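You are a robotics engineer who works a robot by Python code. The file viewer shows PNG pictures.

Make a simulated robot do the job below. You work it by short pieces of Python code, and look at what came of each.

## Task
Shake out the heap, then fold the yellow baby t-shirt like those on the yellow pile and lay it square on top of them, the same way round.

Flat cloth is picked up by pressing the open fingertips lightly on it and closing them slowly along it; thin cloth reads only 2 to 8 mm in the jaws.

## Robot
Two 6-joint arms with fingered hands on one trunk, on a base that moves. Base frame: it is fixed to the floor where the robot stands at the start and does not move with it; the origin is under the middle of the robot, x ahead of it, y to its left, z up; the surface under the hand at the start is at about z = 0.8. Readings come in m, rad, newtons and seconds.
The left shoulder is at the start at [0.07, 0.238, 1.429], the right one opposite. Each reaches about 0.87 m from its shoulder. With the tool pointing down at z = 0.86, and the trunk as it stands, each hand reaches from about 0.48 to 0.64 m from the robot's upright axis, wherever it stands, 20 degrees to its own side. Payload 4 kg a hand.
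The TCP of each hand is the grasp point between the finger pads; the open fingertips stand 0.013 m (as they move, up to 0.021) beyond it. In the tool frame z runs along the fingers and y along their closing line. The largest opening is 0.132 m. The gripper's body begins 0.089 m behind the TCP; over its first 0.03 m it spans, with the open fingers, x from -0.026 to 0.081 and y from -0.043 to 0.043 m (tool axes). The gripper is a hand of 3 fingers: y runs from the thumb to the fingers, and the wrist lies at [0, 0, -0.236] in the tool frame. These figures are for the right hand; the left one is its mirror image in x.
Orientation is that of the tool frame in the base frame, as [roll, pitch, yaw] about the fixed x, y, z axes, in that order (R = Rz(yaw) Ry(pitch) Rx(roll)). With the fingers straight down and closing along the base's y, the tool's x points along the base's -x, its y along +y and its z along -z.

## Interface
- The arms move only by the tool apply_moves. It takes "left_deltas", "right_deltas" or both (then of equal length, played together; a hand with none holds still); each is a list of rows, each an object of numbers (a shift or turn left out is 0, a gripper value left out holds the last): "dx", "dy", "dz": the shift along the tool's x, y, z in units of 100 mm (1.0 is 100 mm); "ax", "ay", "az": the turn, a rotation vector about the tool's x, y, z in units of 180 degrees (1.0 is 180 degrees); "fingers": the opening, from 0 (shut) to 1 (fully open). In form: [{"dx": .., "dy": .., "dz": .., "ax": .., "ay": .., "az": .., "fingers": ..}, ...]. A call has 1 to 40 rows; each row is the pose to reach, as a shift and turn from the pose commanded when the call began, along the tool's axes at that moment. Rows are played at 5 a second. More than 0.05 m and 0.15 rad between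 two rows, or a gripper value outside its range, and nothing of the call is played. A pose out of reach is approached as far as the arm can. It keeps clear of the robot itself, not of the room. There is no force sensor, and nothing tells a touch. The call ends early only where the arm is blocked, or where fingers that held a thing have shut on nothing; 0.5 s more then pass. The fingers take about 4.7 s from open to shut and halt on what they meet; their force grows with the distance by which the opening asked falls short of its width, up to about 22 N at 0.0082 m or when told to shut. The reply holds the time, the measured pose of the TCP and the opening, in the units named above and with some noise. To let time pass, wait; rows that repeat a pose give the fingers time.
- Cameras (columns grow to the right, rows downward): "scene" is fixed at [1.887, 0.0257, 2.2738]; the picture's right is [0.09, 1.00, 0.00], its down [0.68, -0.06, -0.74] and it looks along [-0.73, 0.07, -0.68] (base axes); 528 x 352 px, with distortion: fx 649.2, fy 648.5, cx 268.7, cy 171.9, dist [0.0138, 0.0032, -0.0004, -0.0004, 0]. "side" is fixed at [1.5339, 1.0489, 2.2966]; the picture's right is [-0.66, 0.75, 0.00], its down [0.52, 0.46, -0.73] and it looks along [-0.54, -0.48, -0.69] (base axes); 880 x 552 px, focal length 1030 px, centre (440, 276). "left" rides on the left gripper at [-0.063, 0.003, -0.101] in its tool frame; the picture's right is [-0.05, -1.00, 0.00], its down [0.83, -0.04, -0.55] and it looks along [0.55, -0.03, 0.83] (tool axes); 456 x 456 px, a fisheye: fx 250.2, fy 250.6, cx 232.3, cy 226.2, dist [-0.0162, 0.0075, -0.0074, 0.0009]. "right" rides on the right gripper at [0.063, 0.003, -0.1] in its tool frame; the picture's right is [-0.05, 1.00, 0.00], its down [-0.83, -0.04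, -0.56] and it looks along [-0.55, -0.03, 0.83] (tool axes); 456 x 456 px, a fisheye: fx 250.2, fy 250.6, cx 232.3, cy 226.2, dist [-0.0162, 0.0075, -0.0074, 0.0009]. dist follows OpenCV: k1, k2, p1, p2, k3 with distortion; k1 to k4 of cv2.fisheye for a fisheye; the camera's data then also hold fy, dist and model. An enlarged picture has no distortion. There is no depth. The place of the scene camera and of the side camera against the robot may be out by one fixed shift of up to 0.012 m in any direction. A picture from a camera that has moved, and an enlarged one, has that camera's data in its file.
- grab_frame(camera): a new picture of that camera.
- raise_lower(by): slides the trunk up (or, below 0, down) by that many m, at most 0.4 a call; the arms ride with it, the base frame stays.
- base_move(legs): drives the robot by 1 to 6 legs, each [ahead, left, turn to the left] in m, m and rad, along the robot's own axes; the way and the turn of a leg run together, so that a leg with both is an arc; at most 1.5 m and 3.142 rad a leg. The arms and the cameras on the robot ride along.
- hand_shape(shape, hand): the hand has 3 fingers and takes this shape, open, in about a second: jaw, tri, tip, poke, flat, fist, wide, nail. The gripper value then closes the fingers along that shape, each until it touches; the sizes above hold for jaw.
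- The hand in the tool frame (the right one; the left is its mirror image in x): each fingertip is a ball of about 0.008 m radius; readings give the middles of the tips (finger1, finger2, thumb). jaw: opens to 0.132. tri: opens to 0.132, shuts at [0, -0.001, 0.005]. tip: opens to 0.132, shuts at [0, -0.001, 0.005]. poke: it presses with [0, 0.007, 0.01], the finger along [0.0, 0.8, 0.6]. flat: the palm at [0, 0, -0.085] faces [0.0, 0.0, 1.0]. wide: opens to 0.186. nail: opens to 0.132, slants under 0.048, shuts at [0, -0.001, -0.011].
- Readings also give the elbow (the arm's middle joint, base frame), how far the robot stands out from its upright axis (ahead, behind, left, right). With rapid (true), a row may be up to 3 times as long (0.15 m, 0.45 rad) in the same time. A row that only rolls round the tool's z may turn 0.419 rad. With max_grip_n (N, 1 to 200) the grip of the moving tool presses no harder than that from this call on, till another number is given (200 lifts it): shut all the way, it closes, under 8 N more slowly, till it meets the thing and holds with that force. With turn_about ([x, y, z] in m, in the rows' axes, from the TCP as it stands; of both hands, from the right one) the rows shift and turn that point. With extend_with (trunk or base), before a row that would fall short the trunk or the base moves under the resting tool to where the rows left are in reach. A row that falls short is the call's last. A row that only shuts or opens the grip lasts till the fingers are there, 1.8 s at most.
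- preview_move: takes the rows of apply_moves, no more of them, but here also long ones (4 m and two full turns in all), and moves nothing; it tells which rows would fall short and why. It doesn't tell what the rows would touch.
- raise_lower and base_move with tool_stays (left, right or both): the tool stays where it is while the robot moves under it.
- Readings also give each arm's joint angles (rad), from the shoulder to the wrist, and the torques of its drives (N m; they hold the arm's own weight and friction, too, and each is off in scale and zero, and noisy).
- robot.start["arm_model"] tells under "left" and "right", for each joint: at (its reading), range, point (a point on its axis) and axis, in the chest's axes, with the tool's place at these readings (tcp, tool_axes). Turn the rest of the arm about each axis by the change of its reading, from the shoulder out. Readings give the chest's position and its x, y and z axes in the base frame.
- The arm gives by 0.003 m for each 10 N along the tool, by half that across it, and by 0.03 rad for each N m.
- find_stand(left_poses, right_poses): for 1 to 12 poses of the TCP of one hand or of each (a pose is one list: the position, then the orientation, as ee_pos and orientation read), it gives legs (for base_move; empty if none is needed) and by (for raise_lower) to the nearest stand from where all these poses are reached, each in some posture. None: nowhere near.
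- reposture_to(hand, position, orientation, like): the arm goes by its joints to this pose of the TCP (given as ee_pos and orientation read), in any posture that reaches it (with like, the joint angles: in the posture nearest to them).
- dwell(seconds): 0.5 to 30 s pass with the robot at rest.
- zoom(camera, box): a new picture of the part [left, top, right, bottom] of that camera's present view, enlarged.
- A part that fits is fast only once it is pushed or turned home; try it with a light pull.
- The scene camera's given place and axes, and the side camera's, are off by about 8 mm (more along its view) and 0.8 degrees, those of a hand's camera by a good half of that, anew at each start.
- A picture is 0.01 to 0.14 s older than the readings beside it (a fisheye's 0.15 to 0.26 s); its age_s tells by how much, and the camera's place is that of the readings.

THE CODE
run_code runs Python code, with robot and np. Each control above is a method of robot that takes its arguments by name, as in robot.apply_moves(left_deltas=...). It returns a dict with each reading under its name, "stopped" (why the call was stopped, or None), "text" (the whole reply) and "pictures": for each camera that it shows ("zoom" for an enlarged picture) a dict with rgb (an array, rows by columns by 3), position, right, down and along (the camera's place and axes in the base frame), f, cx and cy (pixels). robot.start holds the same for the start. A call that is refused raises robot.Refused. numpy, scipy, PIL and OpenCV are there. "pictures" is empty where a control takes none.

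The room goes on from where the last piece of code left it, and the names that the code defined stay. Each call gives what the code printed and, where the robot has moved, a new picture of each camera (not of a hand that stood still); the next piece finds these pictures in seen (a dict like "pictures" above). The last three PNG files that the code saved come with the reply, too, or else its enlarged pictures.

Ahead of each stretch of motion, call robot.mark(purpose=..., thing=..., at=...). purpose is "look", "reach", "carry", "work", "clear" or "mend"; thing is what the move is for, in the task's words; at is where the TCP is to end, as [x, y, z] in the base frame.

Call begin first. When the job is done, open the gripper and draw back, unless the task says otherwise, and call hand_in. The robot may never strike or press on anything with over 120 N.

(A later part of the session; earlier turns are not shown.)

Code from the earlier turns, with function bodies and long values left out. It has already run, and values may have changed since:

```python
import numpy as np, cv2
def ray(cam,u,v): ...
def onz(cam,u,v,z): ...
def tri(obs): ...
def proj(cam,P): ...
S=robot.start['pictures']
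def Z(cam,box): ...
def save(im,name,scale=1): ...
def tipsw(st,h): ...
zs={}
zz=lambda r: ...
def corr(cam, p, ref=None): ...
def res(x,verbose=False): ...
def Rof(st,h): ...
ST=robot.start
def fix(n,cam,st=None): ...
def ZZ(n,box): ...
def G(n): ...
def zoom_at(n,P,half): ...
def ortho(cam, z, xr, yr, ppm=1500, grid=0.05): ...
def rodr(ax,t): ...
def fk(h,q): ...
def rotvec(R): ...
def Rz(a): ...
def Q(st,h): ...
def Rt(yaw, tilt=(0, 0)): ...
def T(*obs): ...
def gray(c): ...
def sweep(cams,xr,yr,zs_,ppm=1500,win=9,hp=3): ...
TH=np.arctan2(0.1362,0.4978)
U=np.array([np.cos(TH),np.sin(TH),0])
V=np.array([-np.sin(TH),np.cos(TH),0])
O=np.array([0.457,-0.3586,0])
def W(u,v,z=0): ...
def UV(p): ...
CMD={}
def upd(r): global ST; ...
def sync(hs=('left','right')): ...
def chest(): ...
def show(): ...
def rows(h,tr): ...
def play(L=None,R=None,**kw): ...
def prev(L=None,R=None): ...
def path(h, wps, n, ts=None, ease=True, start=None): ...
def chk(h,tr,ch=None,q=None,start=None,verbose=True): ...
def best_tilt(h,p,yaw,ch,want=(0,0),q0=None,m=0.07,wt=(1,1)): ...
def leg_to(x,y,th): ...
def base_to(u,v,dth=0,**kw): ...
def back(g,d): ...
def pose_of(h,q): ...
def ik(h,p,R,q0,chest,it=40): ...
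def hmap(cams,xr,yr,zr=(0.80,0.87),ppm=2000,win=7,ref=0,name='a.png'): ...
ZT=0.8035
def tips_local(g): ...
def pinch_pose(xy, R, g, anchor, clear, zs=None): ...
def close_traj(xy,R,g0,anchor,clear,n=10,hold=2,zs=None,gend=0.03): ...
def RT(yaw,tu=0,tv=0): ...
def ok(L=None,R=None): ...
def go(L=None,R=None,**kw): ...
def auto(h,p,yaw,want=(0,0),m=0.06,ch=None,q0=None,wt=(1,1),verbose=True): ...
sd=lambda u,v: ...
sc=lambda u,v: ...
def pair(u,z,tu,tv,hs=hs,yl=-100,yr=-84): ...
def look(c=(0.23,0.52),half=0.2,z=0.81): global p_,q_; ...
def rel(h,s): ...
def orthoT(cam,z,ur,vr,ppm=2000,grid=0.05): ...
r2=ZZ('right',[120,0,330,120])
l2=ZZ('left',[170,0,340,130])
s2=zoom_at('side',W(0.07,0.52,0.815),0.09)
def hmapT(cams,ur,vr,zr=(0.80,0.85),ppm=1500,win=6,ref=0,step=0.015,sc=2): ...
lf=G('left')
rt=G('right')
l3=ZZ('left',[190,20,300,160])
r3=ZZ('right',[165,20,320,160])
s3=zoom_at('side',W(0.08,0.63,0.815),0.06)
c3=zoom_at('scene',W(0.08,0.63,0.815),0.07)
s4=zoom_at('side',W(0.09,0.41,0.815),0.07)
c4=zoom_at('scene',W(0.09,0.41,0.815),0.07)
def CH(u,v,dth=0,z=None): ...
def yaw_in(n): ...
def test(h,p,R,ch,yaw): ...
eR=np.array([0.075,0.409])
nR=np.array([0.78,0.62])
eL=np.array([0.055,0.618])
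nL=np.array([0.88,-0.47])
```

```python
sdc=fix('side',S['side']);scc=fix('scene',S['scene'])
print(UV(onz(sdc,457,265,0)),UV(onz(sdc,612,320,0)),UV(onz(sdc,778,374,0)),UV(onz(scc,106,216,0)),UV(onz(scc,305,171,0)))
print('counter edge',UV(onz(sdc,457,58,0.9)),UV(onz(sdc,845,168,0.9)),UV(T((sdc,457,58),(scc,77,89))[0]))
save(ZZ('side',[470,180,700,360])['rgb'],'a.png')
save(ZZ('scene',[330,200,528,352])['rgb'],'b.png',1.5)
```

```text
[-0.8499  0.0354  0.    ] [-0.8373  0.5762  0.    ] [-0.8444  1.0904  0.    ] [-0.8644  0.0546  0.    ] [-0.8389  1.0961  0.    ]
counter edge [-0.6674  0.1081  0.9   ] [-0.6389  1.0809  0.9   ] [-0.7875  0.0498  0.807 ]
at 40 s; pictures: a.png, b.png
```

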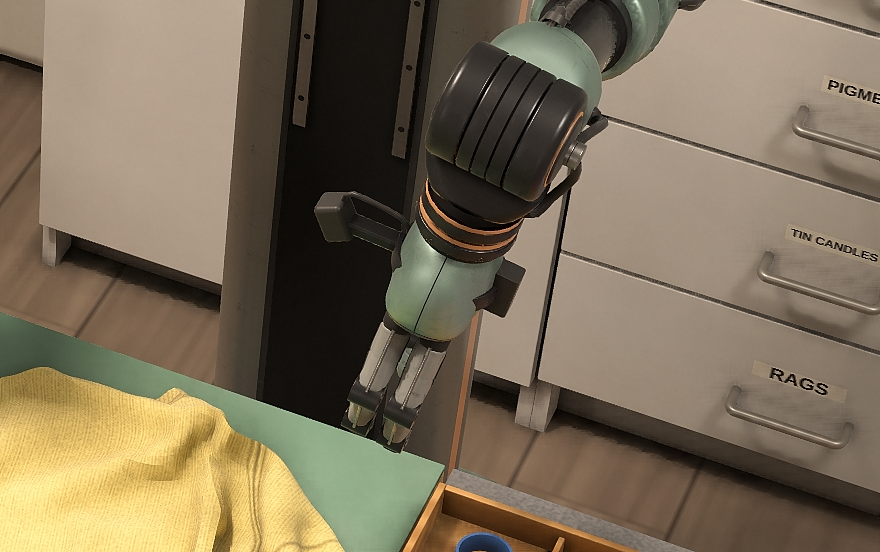

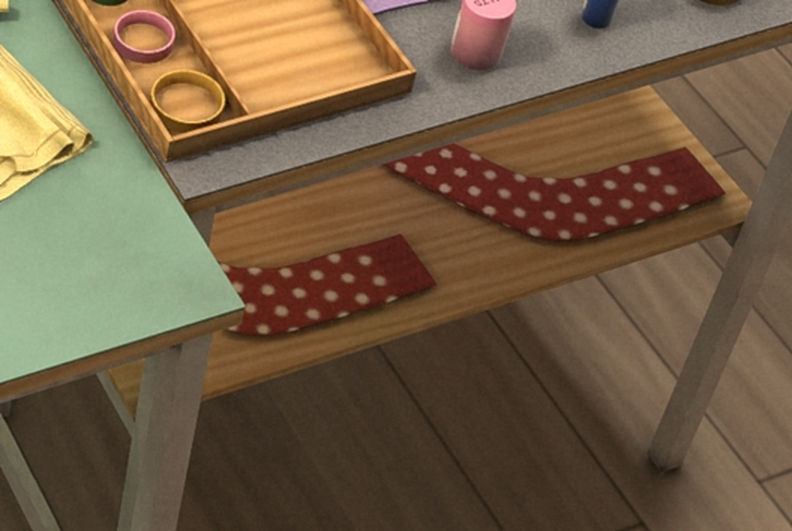

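```python
robot.mark(purpose='reach',thing='yellow baby t-shirt: both shoulder seams, to shake out the pleat',at=W(0.07,0.61,0.82).tolist())
base_to(-0.475,0.513);show()
RLp=auto('left',W(*(eL+0.018*nL),0.818),yaw_in(nL),tuple(7*nL),0.06);RRp=auto('right',W(*(eR+0.018*nR),0.818),yaw_in(nR),tuple(7*nR),0.06)
xyL=W(*(eL+0.027*nL))[:2];xyR=W(*(eR+0.027*nR))[:2];g0=0.26
aL=pinch_pose(xyL,RLp,g0,'f',-0.001);aR=pinch_pose(xyR,RRp,g0,'f',-0.001)
def up(a,d): return (a[0]+[0,0,d],a[1],a[2])
def pre(a,d): return (a[0]-a[1][:,2]*d,a[1],a[2])
tL=path('left',[pre(aL,0.045)],13);tR=path('right',[pre(aR,0.045)],13)
go(tL,tR)
def handviews(P,name='a.png',box=(130,110,330,310)):
    ims=[]
    for h in P:
        c=ZZ(h,list(box));im=cv2.resize(np.ascontiguousarray(c['rgb']),None,fx=1.6,fy=1.6,interpolation=cv2.INTER_CUBIC)
        for uv in proj(c,np.array(P[h]))*1.6: cv2.drawMarker(im,(int(uv[0]),int(uv[1])),(255,0,0),cv2.MARKER_CROSS,12,1)
        ims.append(im)
    save(np.hstack(ims),name)
def feet(a,z=None): 
    t=a[0]+tips_local(a[2])@a[1].T;t[:,2]=ZT+0.005 if z is None else z;return t
handviews({'right':feet(aR),'left':feet(aL)})
```

```text
left [0.1941 0.3002 0.9409] uv [-0.0797  0.7048  0.9409] err mm [0. 0. 0.] rot 0.0 w 0.0396 q [-0.06 -0.04  1.95  0.15 -1.88  0.04]
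right [ 0.2984 -0.0653  0.9381] uv [-0.0756  0.3248  0.9381] err mm [0. 0. 0.] rot 0.0 w 0.0368 q [-0.06 -0.02  1.93  0.16 -1.87  0.04]
t 42.1 base [-0.1344, 0.0171, 0.268] [-0.4713  0.5185] chest z 1.4285
left [0.071 0.61  0.818] yaw -118.10626982080188 tilt uv [-2. -8.] [ 0.56 -0.19  0.67 -0.02 -1.27 -0.38] 0.0002 0.06
right [0.089 0.42  0.818] yaw -51.519801751656985 tilt uv [1. 7.] [ 0.6  -0.2   0.61 -0.06 -1.19 -0.54] 0.0 0.06
left n 13 step 0.018 rot 0.049 dq 0.09 margin -0.00 (10, 1) err 0.0002 bad [10] q [ 0.43 -0.19  1.03 -0.03 -1.49 -0.41]
right n 13 step 0.018 rot 0.066 dq 0.09 margin -0.00 (9, 1) err 0.0000 bad [9] q [ 0.45 -0.19  1.   -0.05 -1.44 -0.58]
left hand would fall short: row 9, 10, 11, 12, 13 (row 9: the arm would meet the robot's body; short by 0.017 m and 0.052 rad; another posture of the arm reaches the last pose; with extend_with the robot looks for a place from which the rows are in reach)
left fingertips at the last pose, as now bent (base frame): [[0.371, 0.239, 0.861], [0.376, 0.262, 0.858], [0.318, 0.263, 0.859]]
right fingertips at the last pose, as now bent (base frame): [[0.427, 0.079, 0.862], [0.447, 0.066, 0.86], [0.403, 0.027, 0.857]]
NOT PLAYED
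at 42 s; pictures: scene, right, left, side, a.png
```

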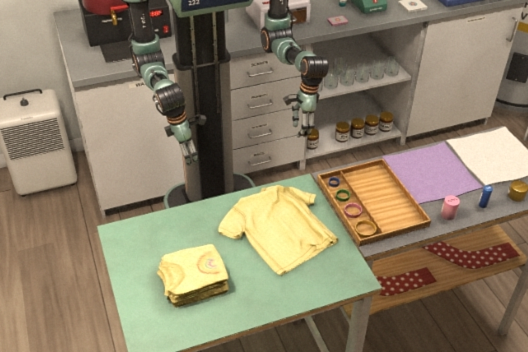

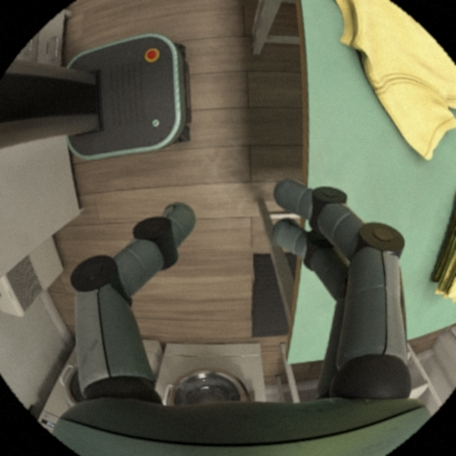

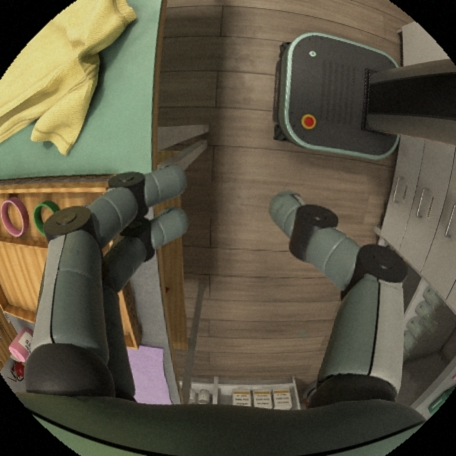

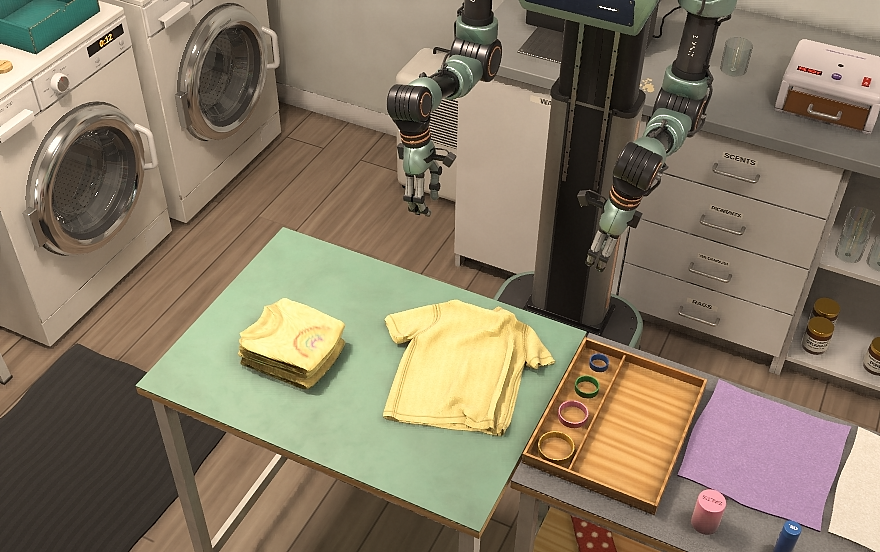

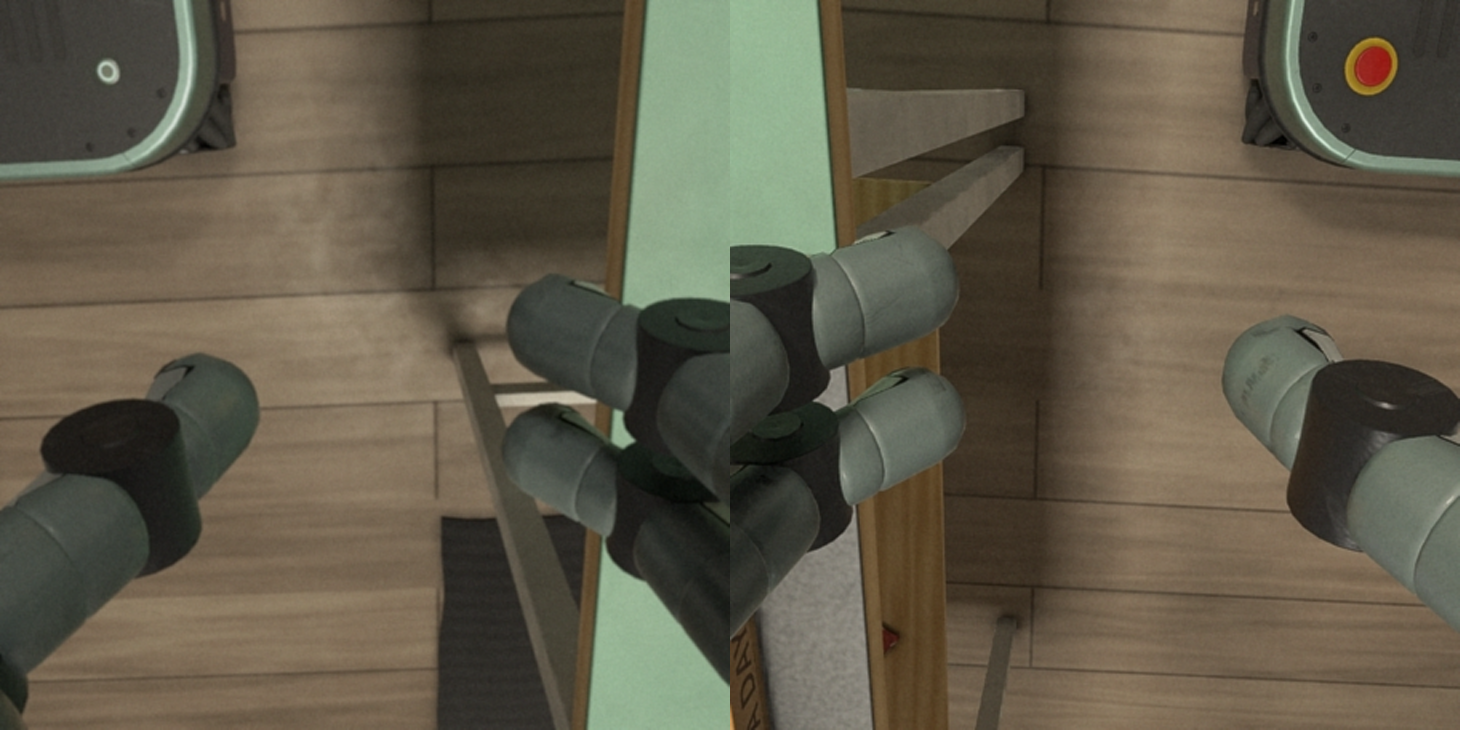

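```python
lf=G('left');rt=G('right')
print('legs',UV(onz(lf,208,125,0)),UV(onz(lf,208,133,0)),UV(onz(lf,207,141,0)),UV(onz(lf,207,146,0)),UV(onz(rt,258,199,0)),UV(onz(rt,262,199,0)),UV(onz(rt,253,53,0)))
for z in(0.2,0.28): print('base',z,UV(onz(lf,283,95,z)),UV(onz(lf,298,145,z)),UV(onz(lf,350,158,z)),UV(onz(lf,350,38,z)),UV(onz(rt,184,95,z)),UV(onz(rt,172,143,z)),UV(onz(rt,120,156,z)))
print('wheel',UV(onz(lf,275,139,0.06)),UV(onz(rt,190,141,0.06)))
RLp=RT(yaw_in(nL),0,-12);RRp=RT(yaw_in(nR),3,10)
aL=pinch_pose(xyL,RLp,g0,'f',-0.001);aR=pinch_pose(xyR,RRp,g0,'f',-0.001)
pL=pre(aL,0.04);pR=pre(aR,0.04)
tL=path('left',[(W(0.02,0.675,0.91),RT(-105,0,-14),0.28),pL],14);tR=path('right',[(W(0.03,0.36,0.91),RT(-70,0,14),0.28),pR],14)
go(tL,tR)
handviews({'right':feet(aR),'left':feet(aL)})
```

```text
legs [0.0068 0.677  0.    ] [0.0054 0.7108 0.    ] [0.0083 0.7448 0.    ] [0.0075 0.766  0.    ] [0.0106 0.0413 0.    ] [0.0284 0.0409 0.    ] [0.0067 0.6782 0.    ]
base 0.2 [-0.2527  0.5521  0.2   ] [-0.3196  0.7204  0.2   ] [-0.5284  0.7415  0.2   ] [-0.4927  0.2784  0.2   ] [-0.2432  0.4827  0.2   ] [-0.2957  0.3193  0.2   ] [-0.5006  0.2945  0.2   ]
base 0.28 [-0.2363  0.5623  0.28  ] [-0.2969  0.7148  0.28  ] [-0.4861  0.734   0.28  ] [-0.4537  0.3144  0.28  ] [-0.2272  0.4723  0.28  ] [-0.2748  0.3242  0.28  ] [-0.4604  0.3017  0.28  ]
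wheel [-0.2629  0.7156  0.06  ] [-0.2582  0.3124  0.06  ]
left n 14 step 0.018 rot 0.051 dq 0.08 margin 0.04 (13, 1) err 0.0002 bad [] q [ 0.38 -0.15  1.08  0.07 -1.46 -0.44]
right n 14 step 0.019 rot 0.064 dq 0.08 margin 0.03 (13, 1) err 0.0002 bad [] q [ 0.4  -0.17  1.06  0.01 -1.41 -0.61]
left [0.3444 0.259  0.8585] uv [0.0544 0.6254 0.8585] err mm [-1.9 -1.4  2.2] rot 0.2 w 0.0344 q [ 0.38 -0.16  1.11  0.06 -1.48 -0.44]
right [0.4202 0.0481 0.8605] uv [0.0718 0.402  0.8605] err mm [-2.  -1.2  2.6] rot 0.4 w 0.0336 q [ 0.38 -0.17  1.11  0.01 -1.42 -0.61]
t 45.8 base [-0.1344, 0.0171, 0.268] [-0.4713  0.5185] chest z 1.4286
at 46 s; pictures: scene, right, left, side, a.png
```

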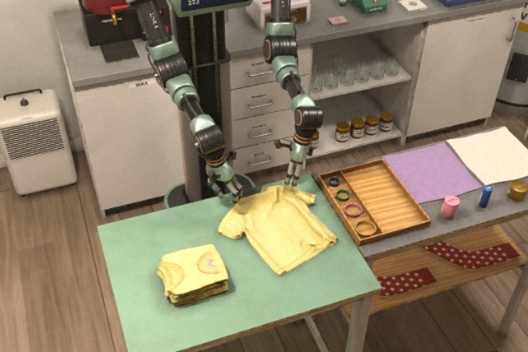

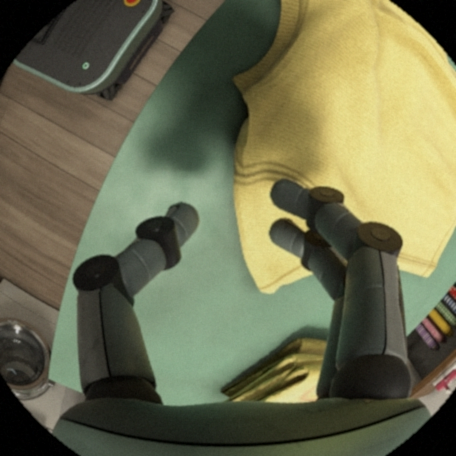

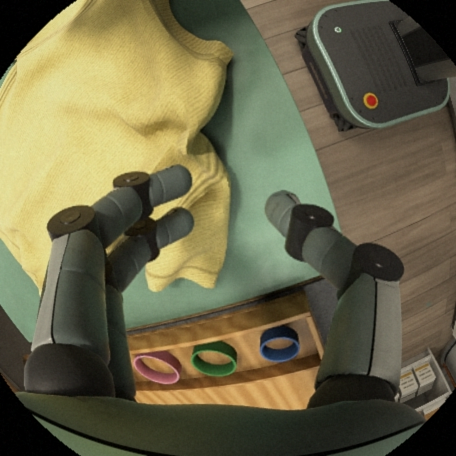

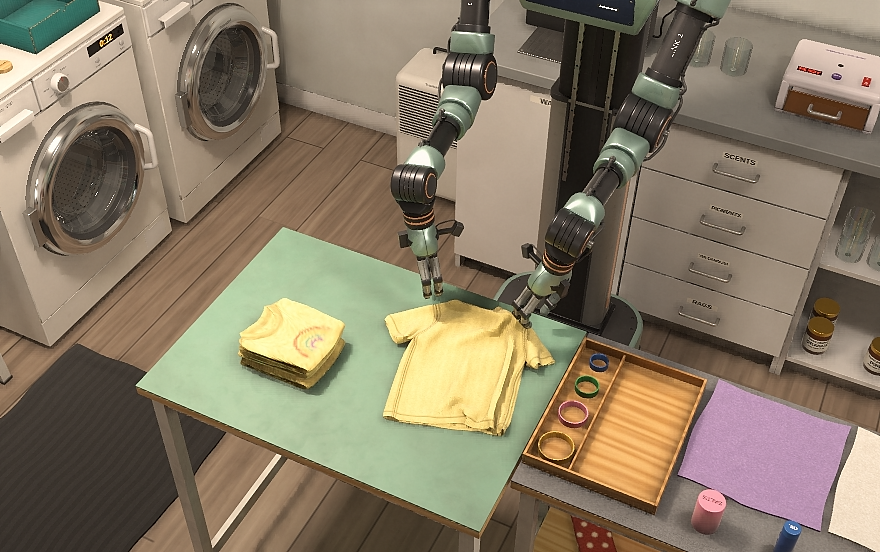

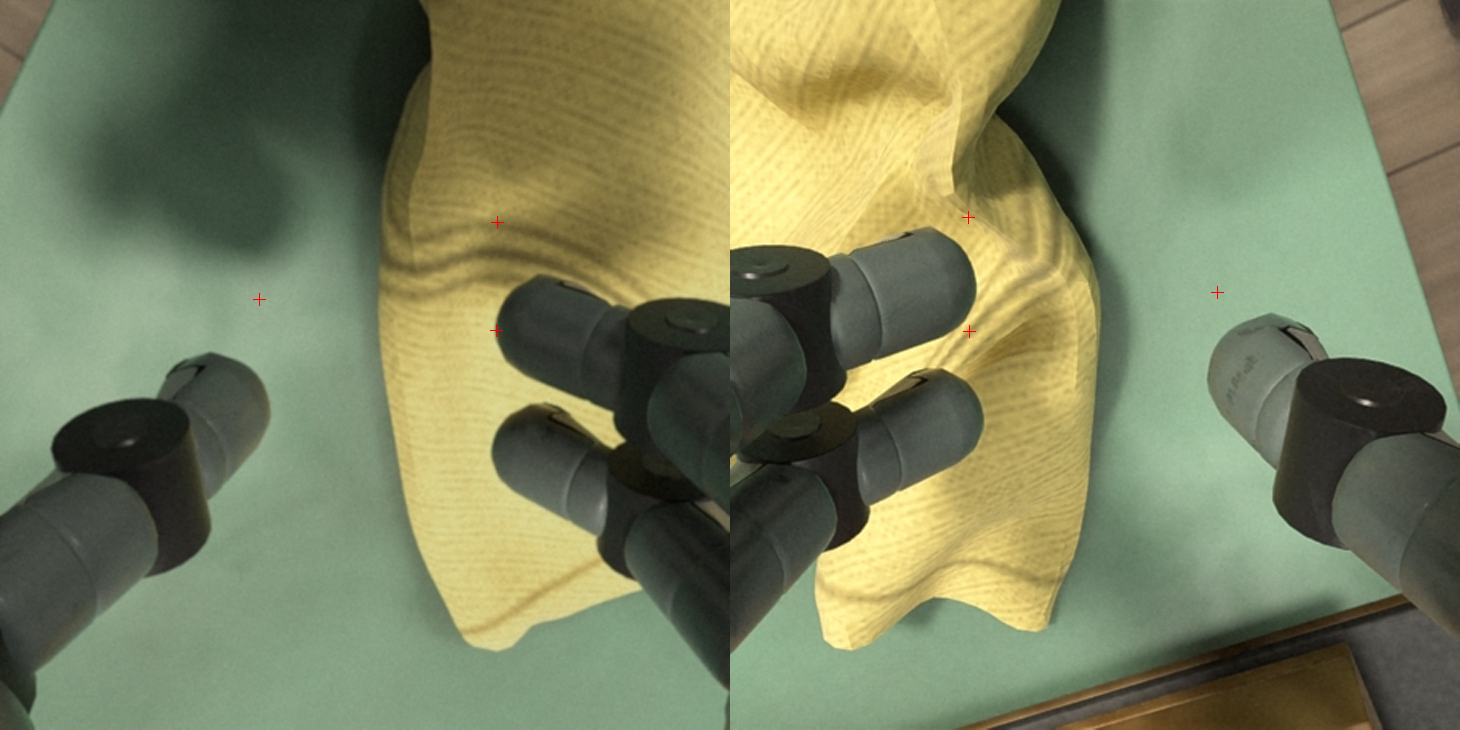

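```python
sync()
xyL=W(*(eL+0.024*nL))[:2];xyR=W(*(eR+0.027*nR))[:2]
aL=pinch_pose(xyL,RLp,g0,'f',-0.001);aR=pinch_pose(xyR,RRp,g0,'f',-0.001)
tL=path('left',[aL],6)+close_traj(xyL,RLp,g0,'f',-0.001,n=9);tR=path('right',[aR],6)+close_traj(xyR,RRp,g0,'f',-0.001,n=9)
go(tL,tR);print(ST['left_fingertips'],ST['right_fingertips']);print(tipsw(ST,'left')[:,2],tipsw(ST,'right')[:,2])
def grips(name='a.png'):
    r2=ZZ('right',[150,110,330,290]);l2=ZZ('left',[140,110,320,290]);save(np.hstack([r2['rgb'],l2['rgb']]),name,1.5)
grips()
```

```text
left n 17 step 0.009 rot 0.001 dq 0.05 margin 0.04 (0, 1) err 0.0002 bad [] q [ 0.5  -0.16  0.76  0.08 -1.26 -0.44]
right n 17 step 0.009 rot 0.002 dq 0.06 margin 0.02 (0, 1) err 0.0002 bad [] q [ 0.56 -0.17  0.68  0.02 -1.17 -0.59]
left [0.3599 0.2507 0.8177] uv [0.0671 0.6133 0.8177] err mm [-0.4  0.9  1.1] rot 0.2 w 0.0036 q [ 0.48 -0.16  0.81  0.07 -1.28 -0.44]
right [0.4307 0.0686 0.8162] uv [0.0874 0.419  0.8162] err mm [-0.7  0.  -0.1] rot 0.2 w 0.0 q [ 0.53 -0.17  0.73  0.02 -1.2  -0.59]
t 50.0 base [-0.1344, 0.0171, 0.268] [-0.4713  0.5185] chest z 1.4286
[[-0.0121, 0.0061, 0.004], [0.0119, 0.0072, 0.0035], [0.0001, -0.0041, 0.0013]] [[0.0119, 0.002, 0.0021], [-0.0118, 0.0028, 0.0025], [-0.0004, 0.001, -0.0013]]
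[0.8166 0.8128 0.816 ] [0.8157 0.8129 0.8176]
at 50 s; pictures: scene, right, left, side, a.png
```

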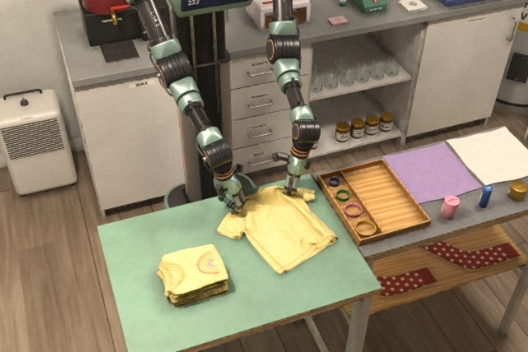

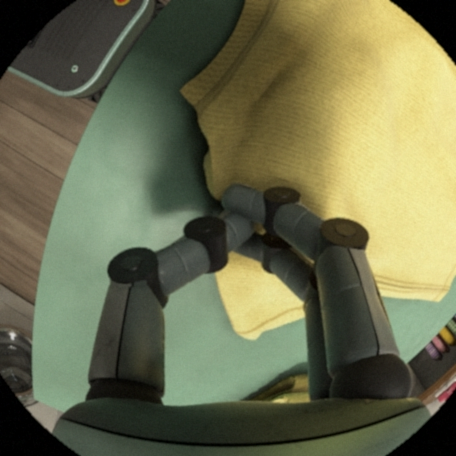

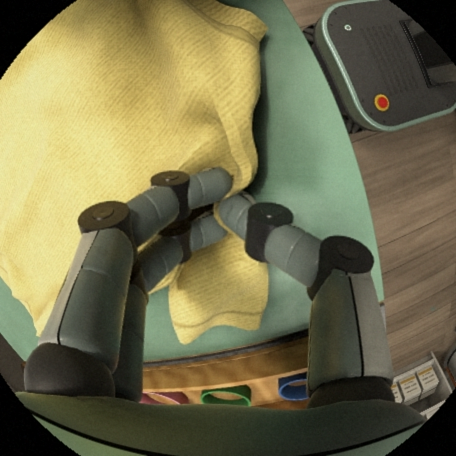

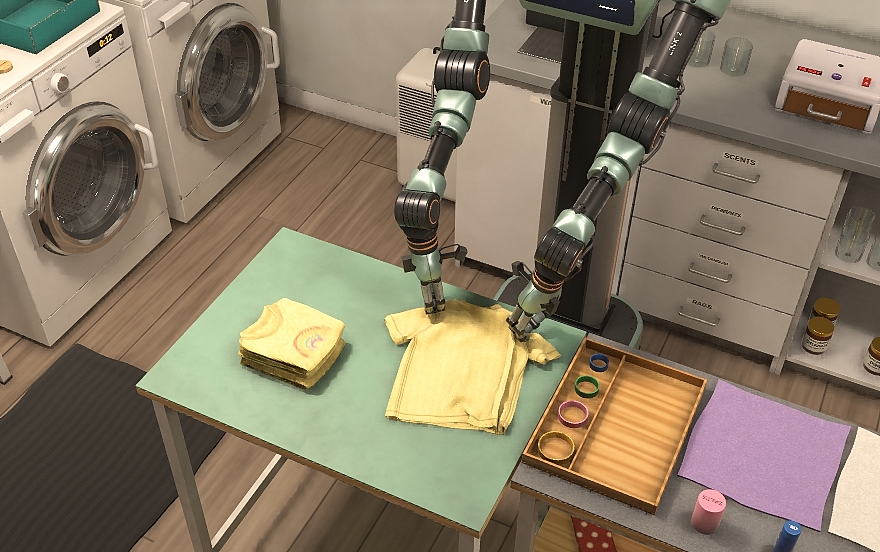

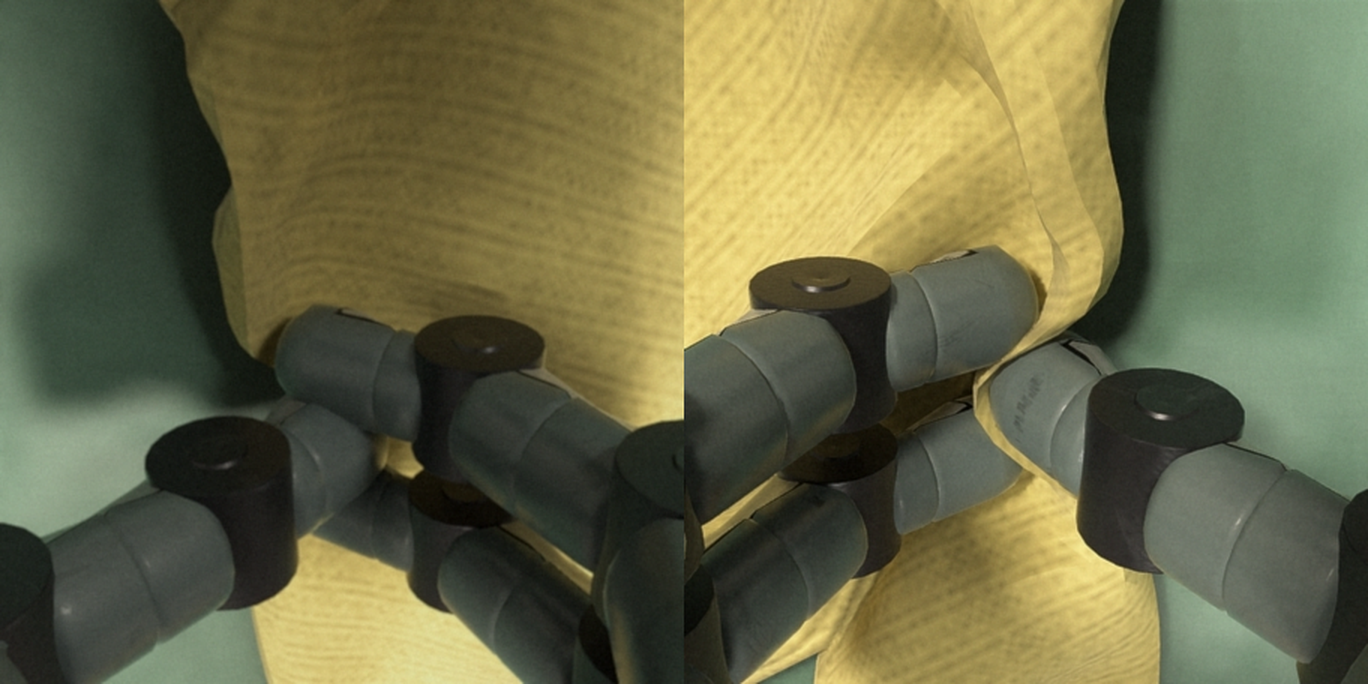

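```python
robot.mark(purpose='mend',thing='yellow baby t-shirt: regrip the right shoulder seam',at=W(0.095,0.425,0.813).tolist())
p0,R0=CMD['right'];RRp=RT(yaw_in(nR),5,10)
tR=path('right',[(p0+[0,0,0.016],RRp,0.12),(p0+[0,0,0.018],RRp,0.32)],9)
go(None,tR)
c=ZZ('right',[130,90,330,290]);save(c['rgb'],'a.png',2)
s4=zoom_at('side',W(0.09,0.41,0.815),0.07);save(s4['rgb'],'b.png')
save(orthoT(c,0.812,(0.02,0.16),(0.35,0.49),5000,0.01),'c.png')
```

```text
right n 9 step 0.004 rot 0.010 dq 0.04 margin 0.03 (7, 1) err 0.0001 bad [] q [ 0.48 -0.19  0.86  0.   -1.25 -0.59]
left [0.3598 0.2506 0.8177] uv [0.067  0.6133 0.8177] err mm [-0.5  0.8  1.1] rot 0.2 w 0.0032 q [ 0.48 -0.16  0.81  0.07 -1.28 -0.44]
right [0.4304 0.0684 0.8339] uv [0.087  0.4189 0.8339] err mm [-1.  -0.2 -0.4] rot 0.5 w 0.0412 q [ 0.46 -0.18  0.89  0.   -1.26 -0.6 ]
t 52.8 base [-0.1344, 0.0171, 0.268] [-0.4713  0.5185] chest z 1.4286
at 53 s; pictures: scene, right, side, a.png, b.png, c.png
```

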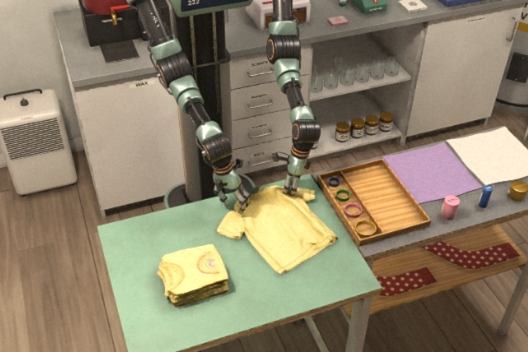

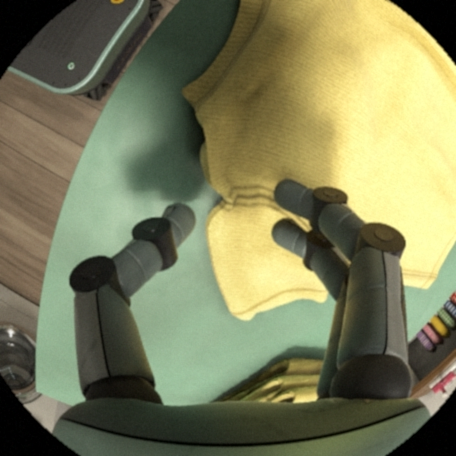

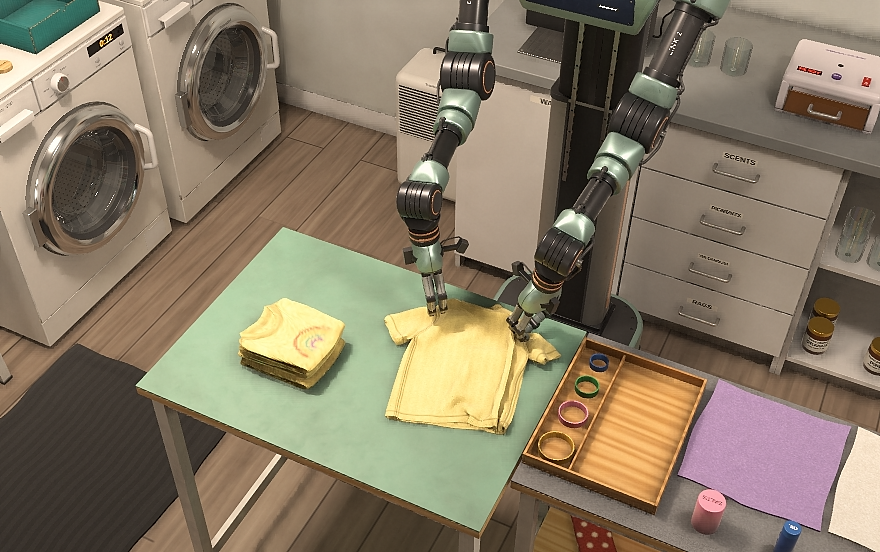

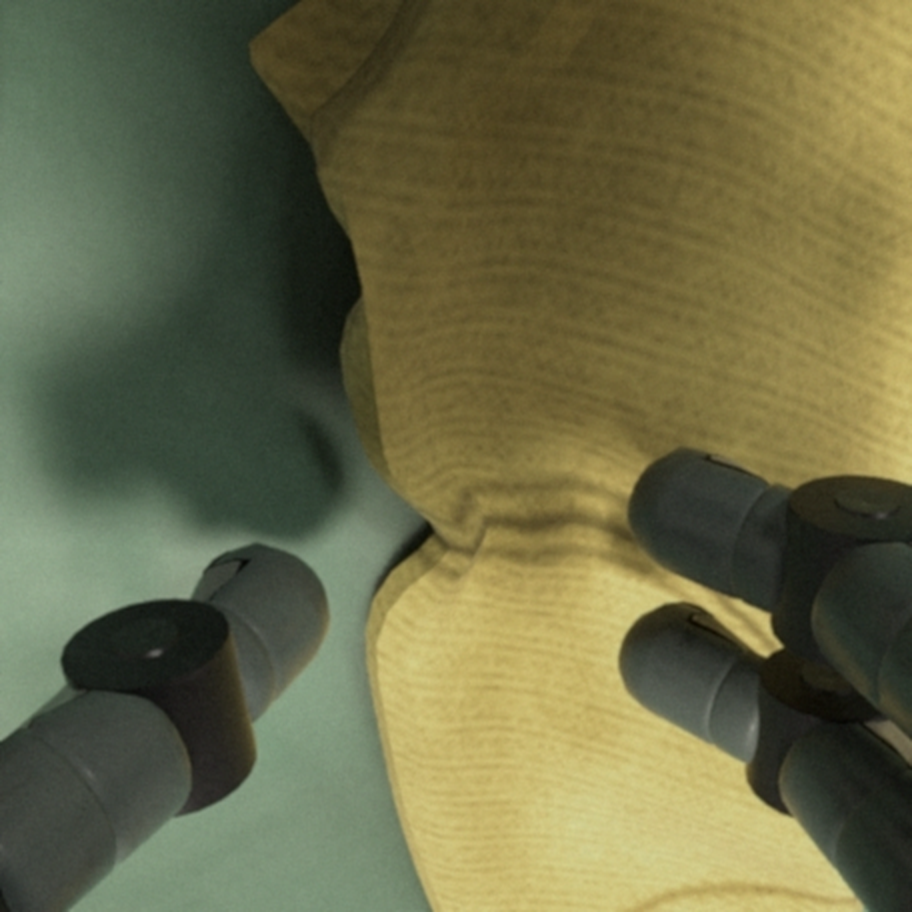

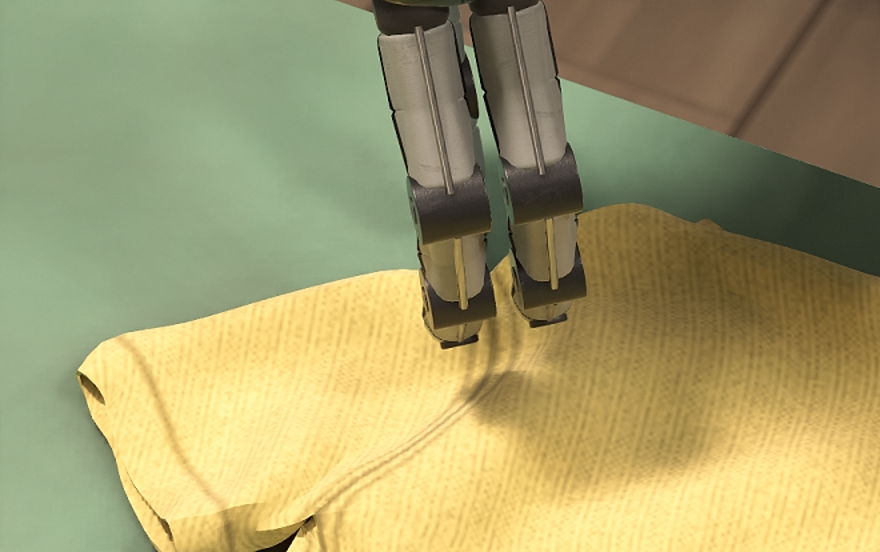

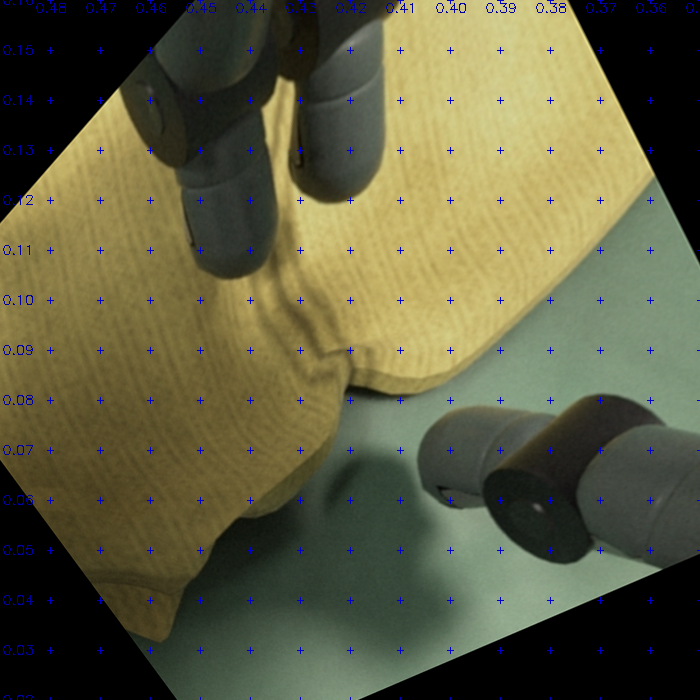

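```python
g0=0.32;xyR=W(*(np.array([0.080,0.414])+0.034*nR))[:2]
aR=pinch_pose(xyR,RRp,g0,'f',-0.0045)
tR=path('right',[aR],4)+close_traj(xyR,RRp,g0,'f',-0.0045,n=12)
go(None,tR);print(ST['left_fingertips'],ST['right_fingertips']);print(tipsw(ST,'left')[:,2],tipsw(ST,'right')[:,2])
grips()
```

```text
right n 18 step 0.006 rot 0.000 dq 0.05 margin 0.03 (0, 1) err 0.0001 bad [] q [ 0.59 -0.19  0.6   0.01 -1.1  -0.58]
left [0.3596 0.2506 0.8178] uv [0.0668 0.6133 0.8178] err mm [-0.7  0.8  1.2] rot 0.3 w 0.0032 q [ 0.48 -0.16  0.81  0.07 -1.28 -0.44]
right [0.439  0.0806 0.8142] uv [0.0985 0.4284 0.8142] err mm [0.1 0.3 1.1] rot 0.3 w 0.0056 q [ 0.57 -0.19  0.65  0.01 -1.13 -0.58]
t 57.0 base [-0.1344, 0.0171, 0.268] [-0.4713  0.5185] chest z 1.4286
[[-0.0121, 0.0061, 0.004], [0.0119, 0.0072, 0.0035], [0.0001, -0.0041, 0.0013]] [[0.0116, 0.0064, 0.0028], [-0.0113, 0.0068, 0.0039], [0.0, -0.0035, 0.0017]]
[0.8167 0.813  0.8161] [0.8135 0.8106 0.8119]
at 57 s; pictures: scene, right, side, a.png
```

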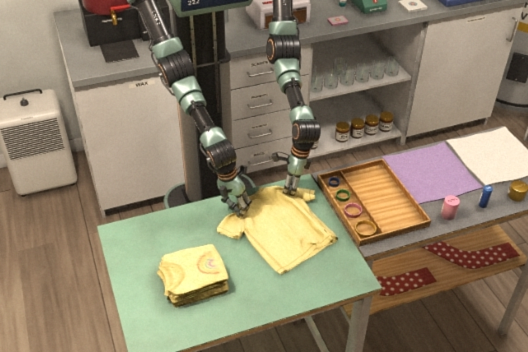

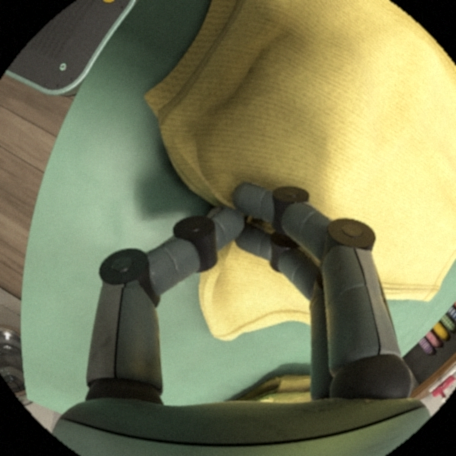

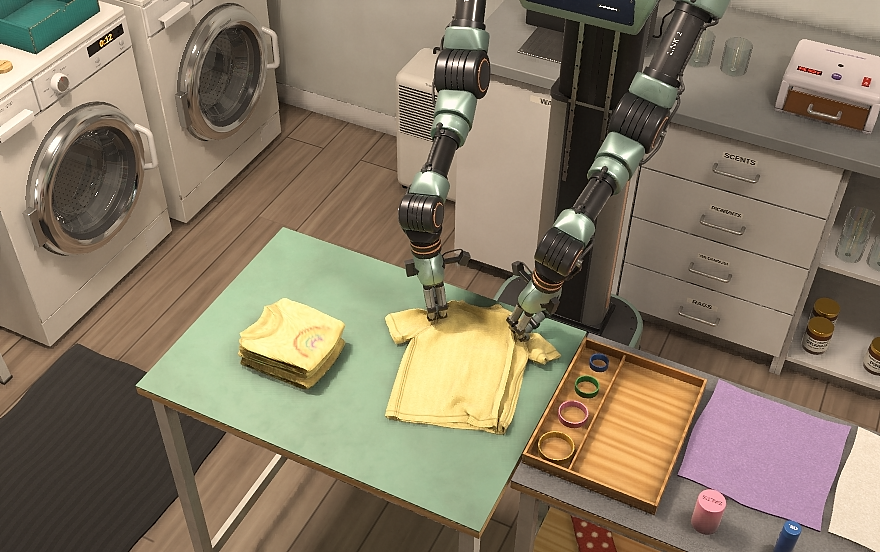

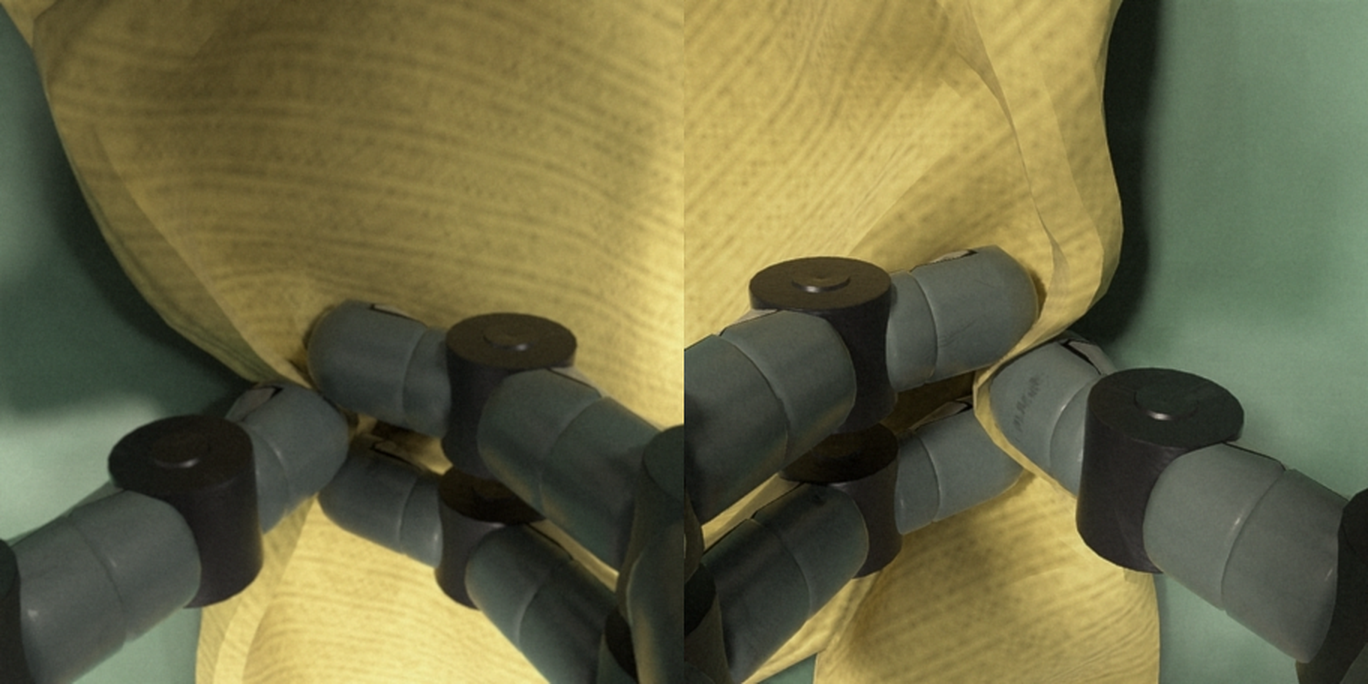

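```python
robot.mark(purpose='work',thing='yellow baby t-shirt: lift by the shoulder seams and shake out the pleat',at=W(0.23,0.615,1.19).tolist())
vc=0.518
wl=[(W(0.085,vc+0.096,0.89),-110,(3,-16)),(W(0.15,vc+0.097,1.03),-100,(8,-20)),(W(0.22,vc+0.098,1.19),-93,(15,-22))]
wr=[(W(0.10,vc-0.093,0.89),-62,(4,15)),(W(0.155,vc-0.096,1.03),-78,(8,20)),(W(0.22,vc-0.098,1.19),-87,(15,22))]
tL=path('left',[(p,auto('left',p,y,w),None) for p,y,w in wl],20,ts=[0.24,0.6,1])
tR=path('right',[(p,auto('right',p,y,w),None) for p,y,w in wr],20,ts=[0.24,0.6,1])
go(tL,tR);look((0.22,vc),0.22,1.02);grips('c.png')
```

```text
left [0.085 0.614 0.89 ] yaw -110 tilt uv [  3. -16.] [ 0.44 -0.15  1.09  0.15 -1.47 -0.3 ] 0.0 0.06
left [0.15  0.615 1.03 ] yaw -100 tilt uv [  8. -20.] [ 0.62 -0.12  1.23  0.24 -1.69 -0.06] 0.0 0.14
left [0.22  0.616 1.19 ] yaw -93 tilt uv [ 15. -22.] [ 0.95 -0.1   1.15  0.31 -1.79  0.13] 0.0 0.22
right [0.1   0.425 0.89 ] yaw -62 tilt uv [ 3. 16.] [ 0.5  -0.16  1.    0.13 -1.43 -0.43] 0.0 0.06
right [0.155 0.422 1.03 ] yaw -78 tilt uv [ 7. 20.] [ 0.64 -0.14  1.19  0.22 -1.67 -0.09] 0.0 0.13
right [0.22 0.42 1.19] yaw -87 tilt uv [15. 22.] [ 0.95 -0.12  1.14  0.29 -1.78  0.14] 0.0 0.22
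left n 20 step 0.029 rot 0.035 dq 0.06 margin 0.06 (3, 1) err 0.0001 bad [] q [ 0.95 -0.1   1.14  0.3  -1.79  0.13]
right n 20 step 0.029 rot 0.052 dq 0.07 margin 0.06 (3, 1) err 0.0002 bad [] q [ 0.95 -0.12  1.15  0.28 -1.78  0.14]
left [0.5051 0.2948 1.1908] uv [0.2188 0.6175 1.1908] err mm [-1.5  1.2  0.8] rot 0.4 w 0.0032 q [ 0.94 -0.11  1.19  0.3  -1.82  0.14]
right [0.5587 0.1044 1.1897] uv [0.2203 0.4197 1.1897] err mm [ 0.3 -0.2 -0.3] rot 0.3 w 0.0036 q [ 0.93 -0.12  1.19  0.29 -1.81  0.15]
t 61.4 base [-0.1344, 0.0171, 0.268] [-0.4713  0.5185] chest z 1.4285
at 63 s; pictures: scene, right, left, side, a.png, b.png, c.png
```

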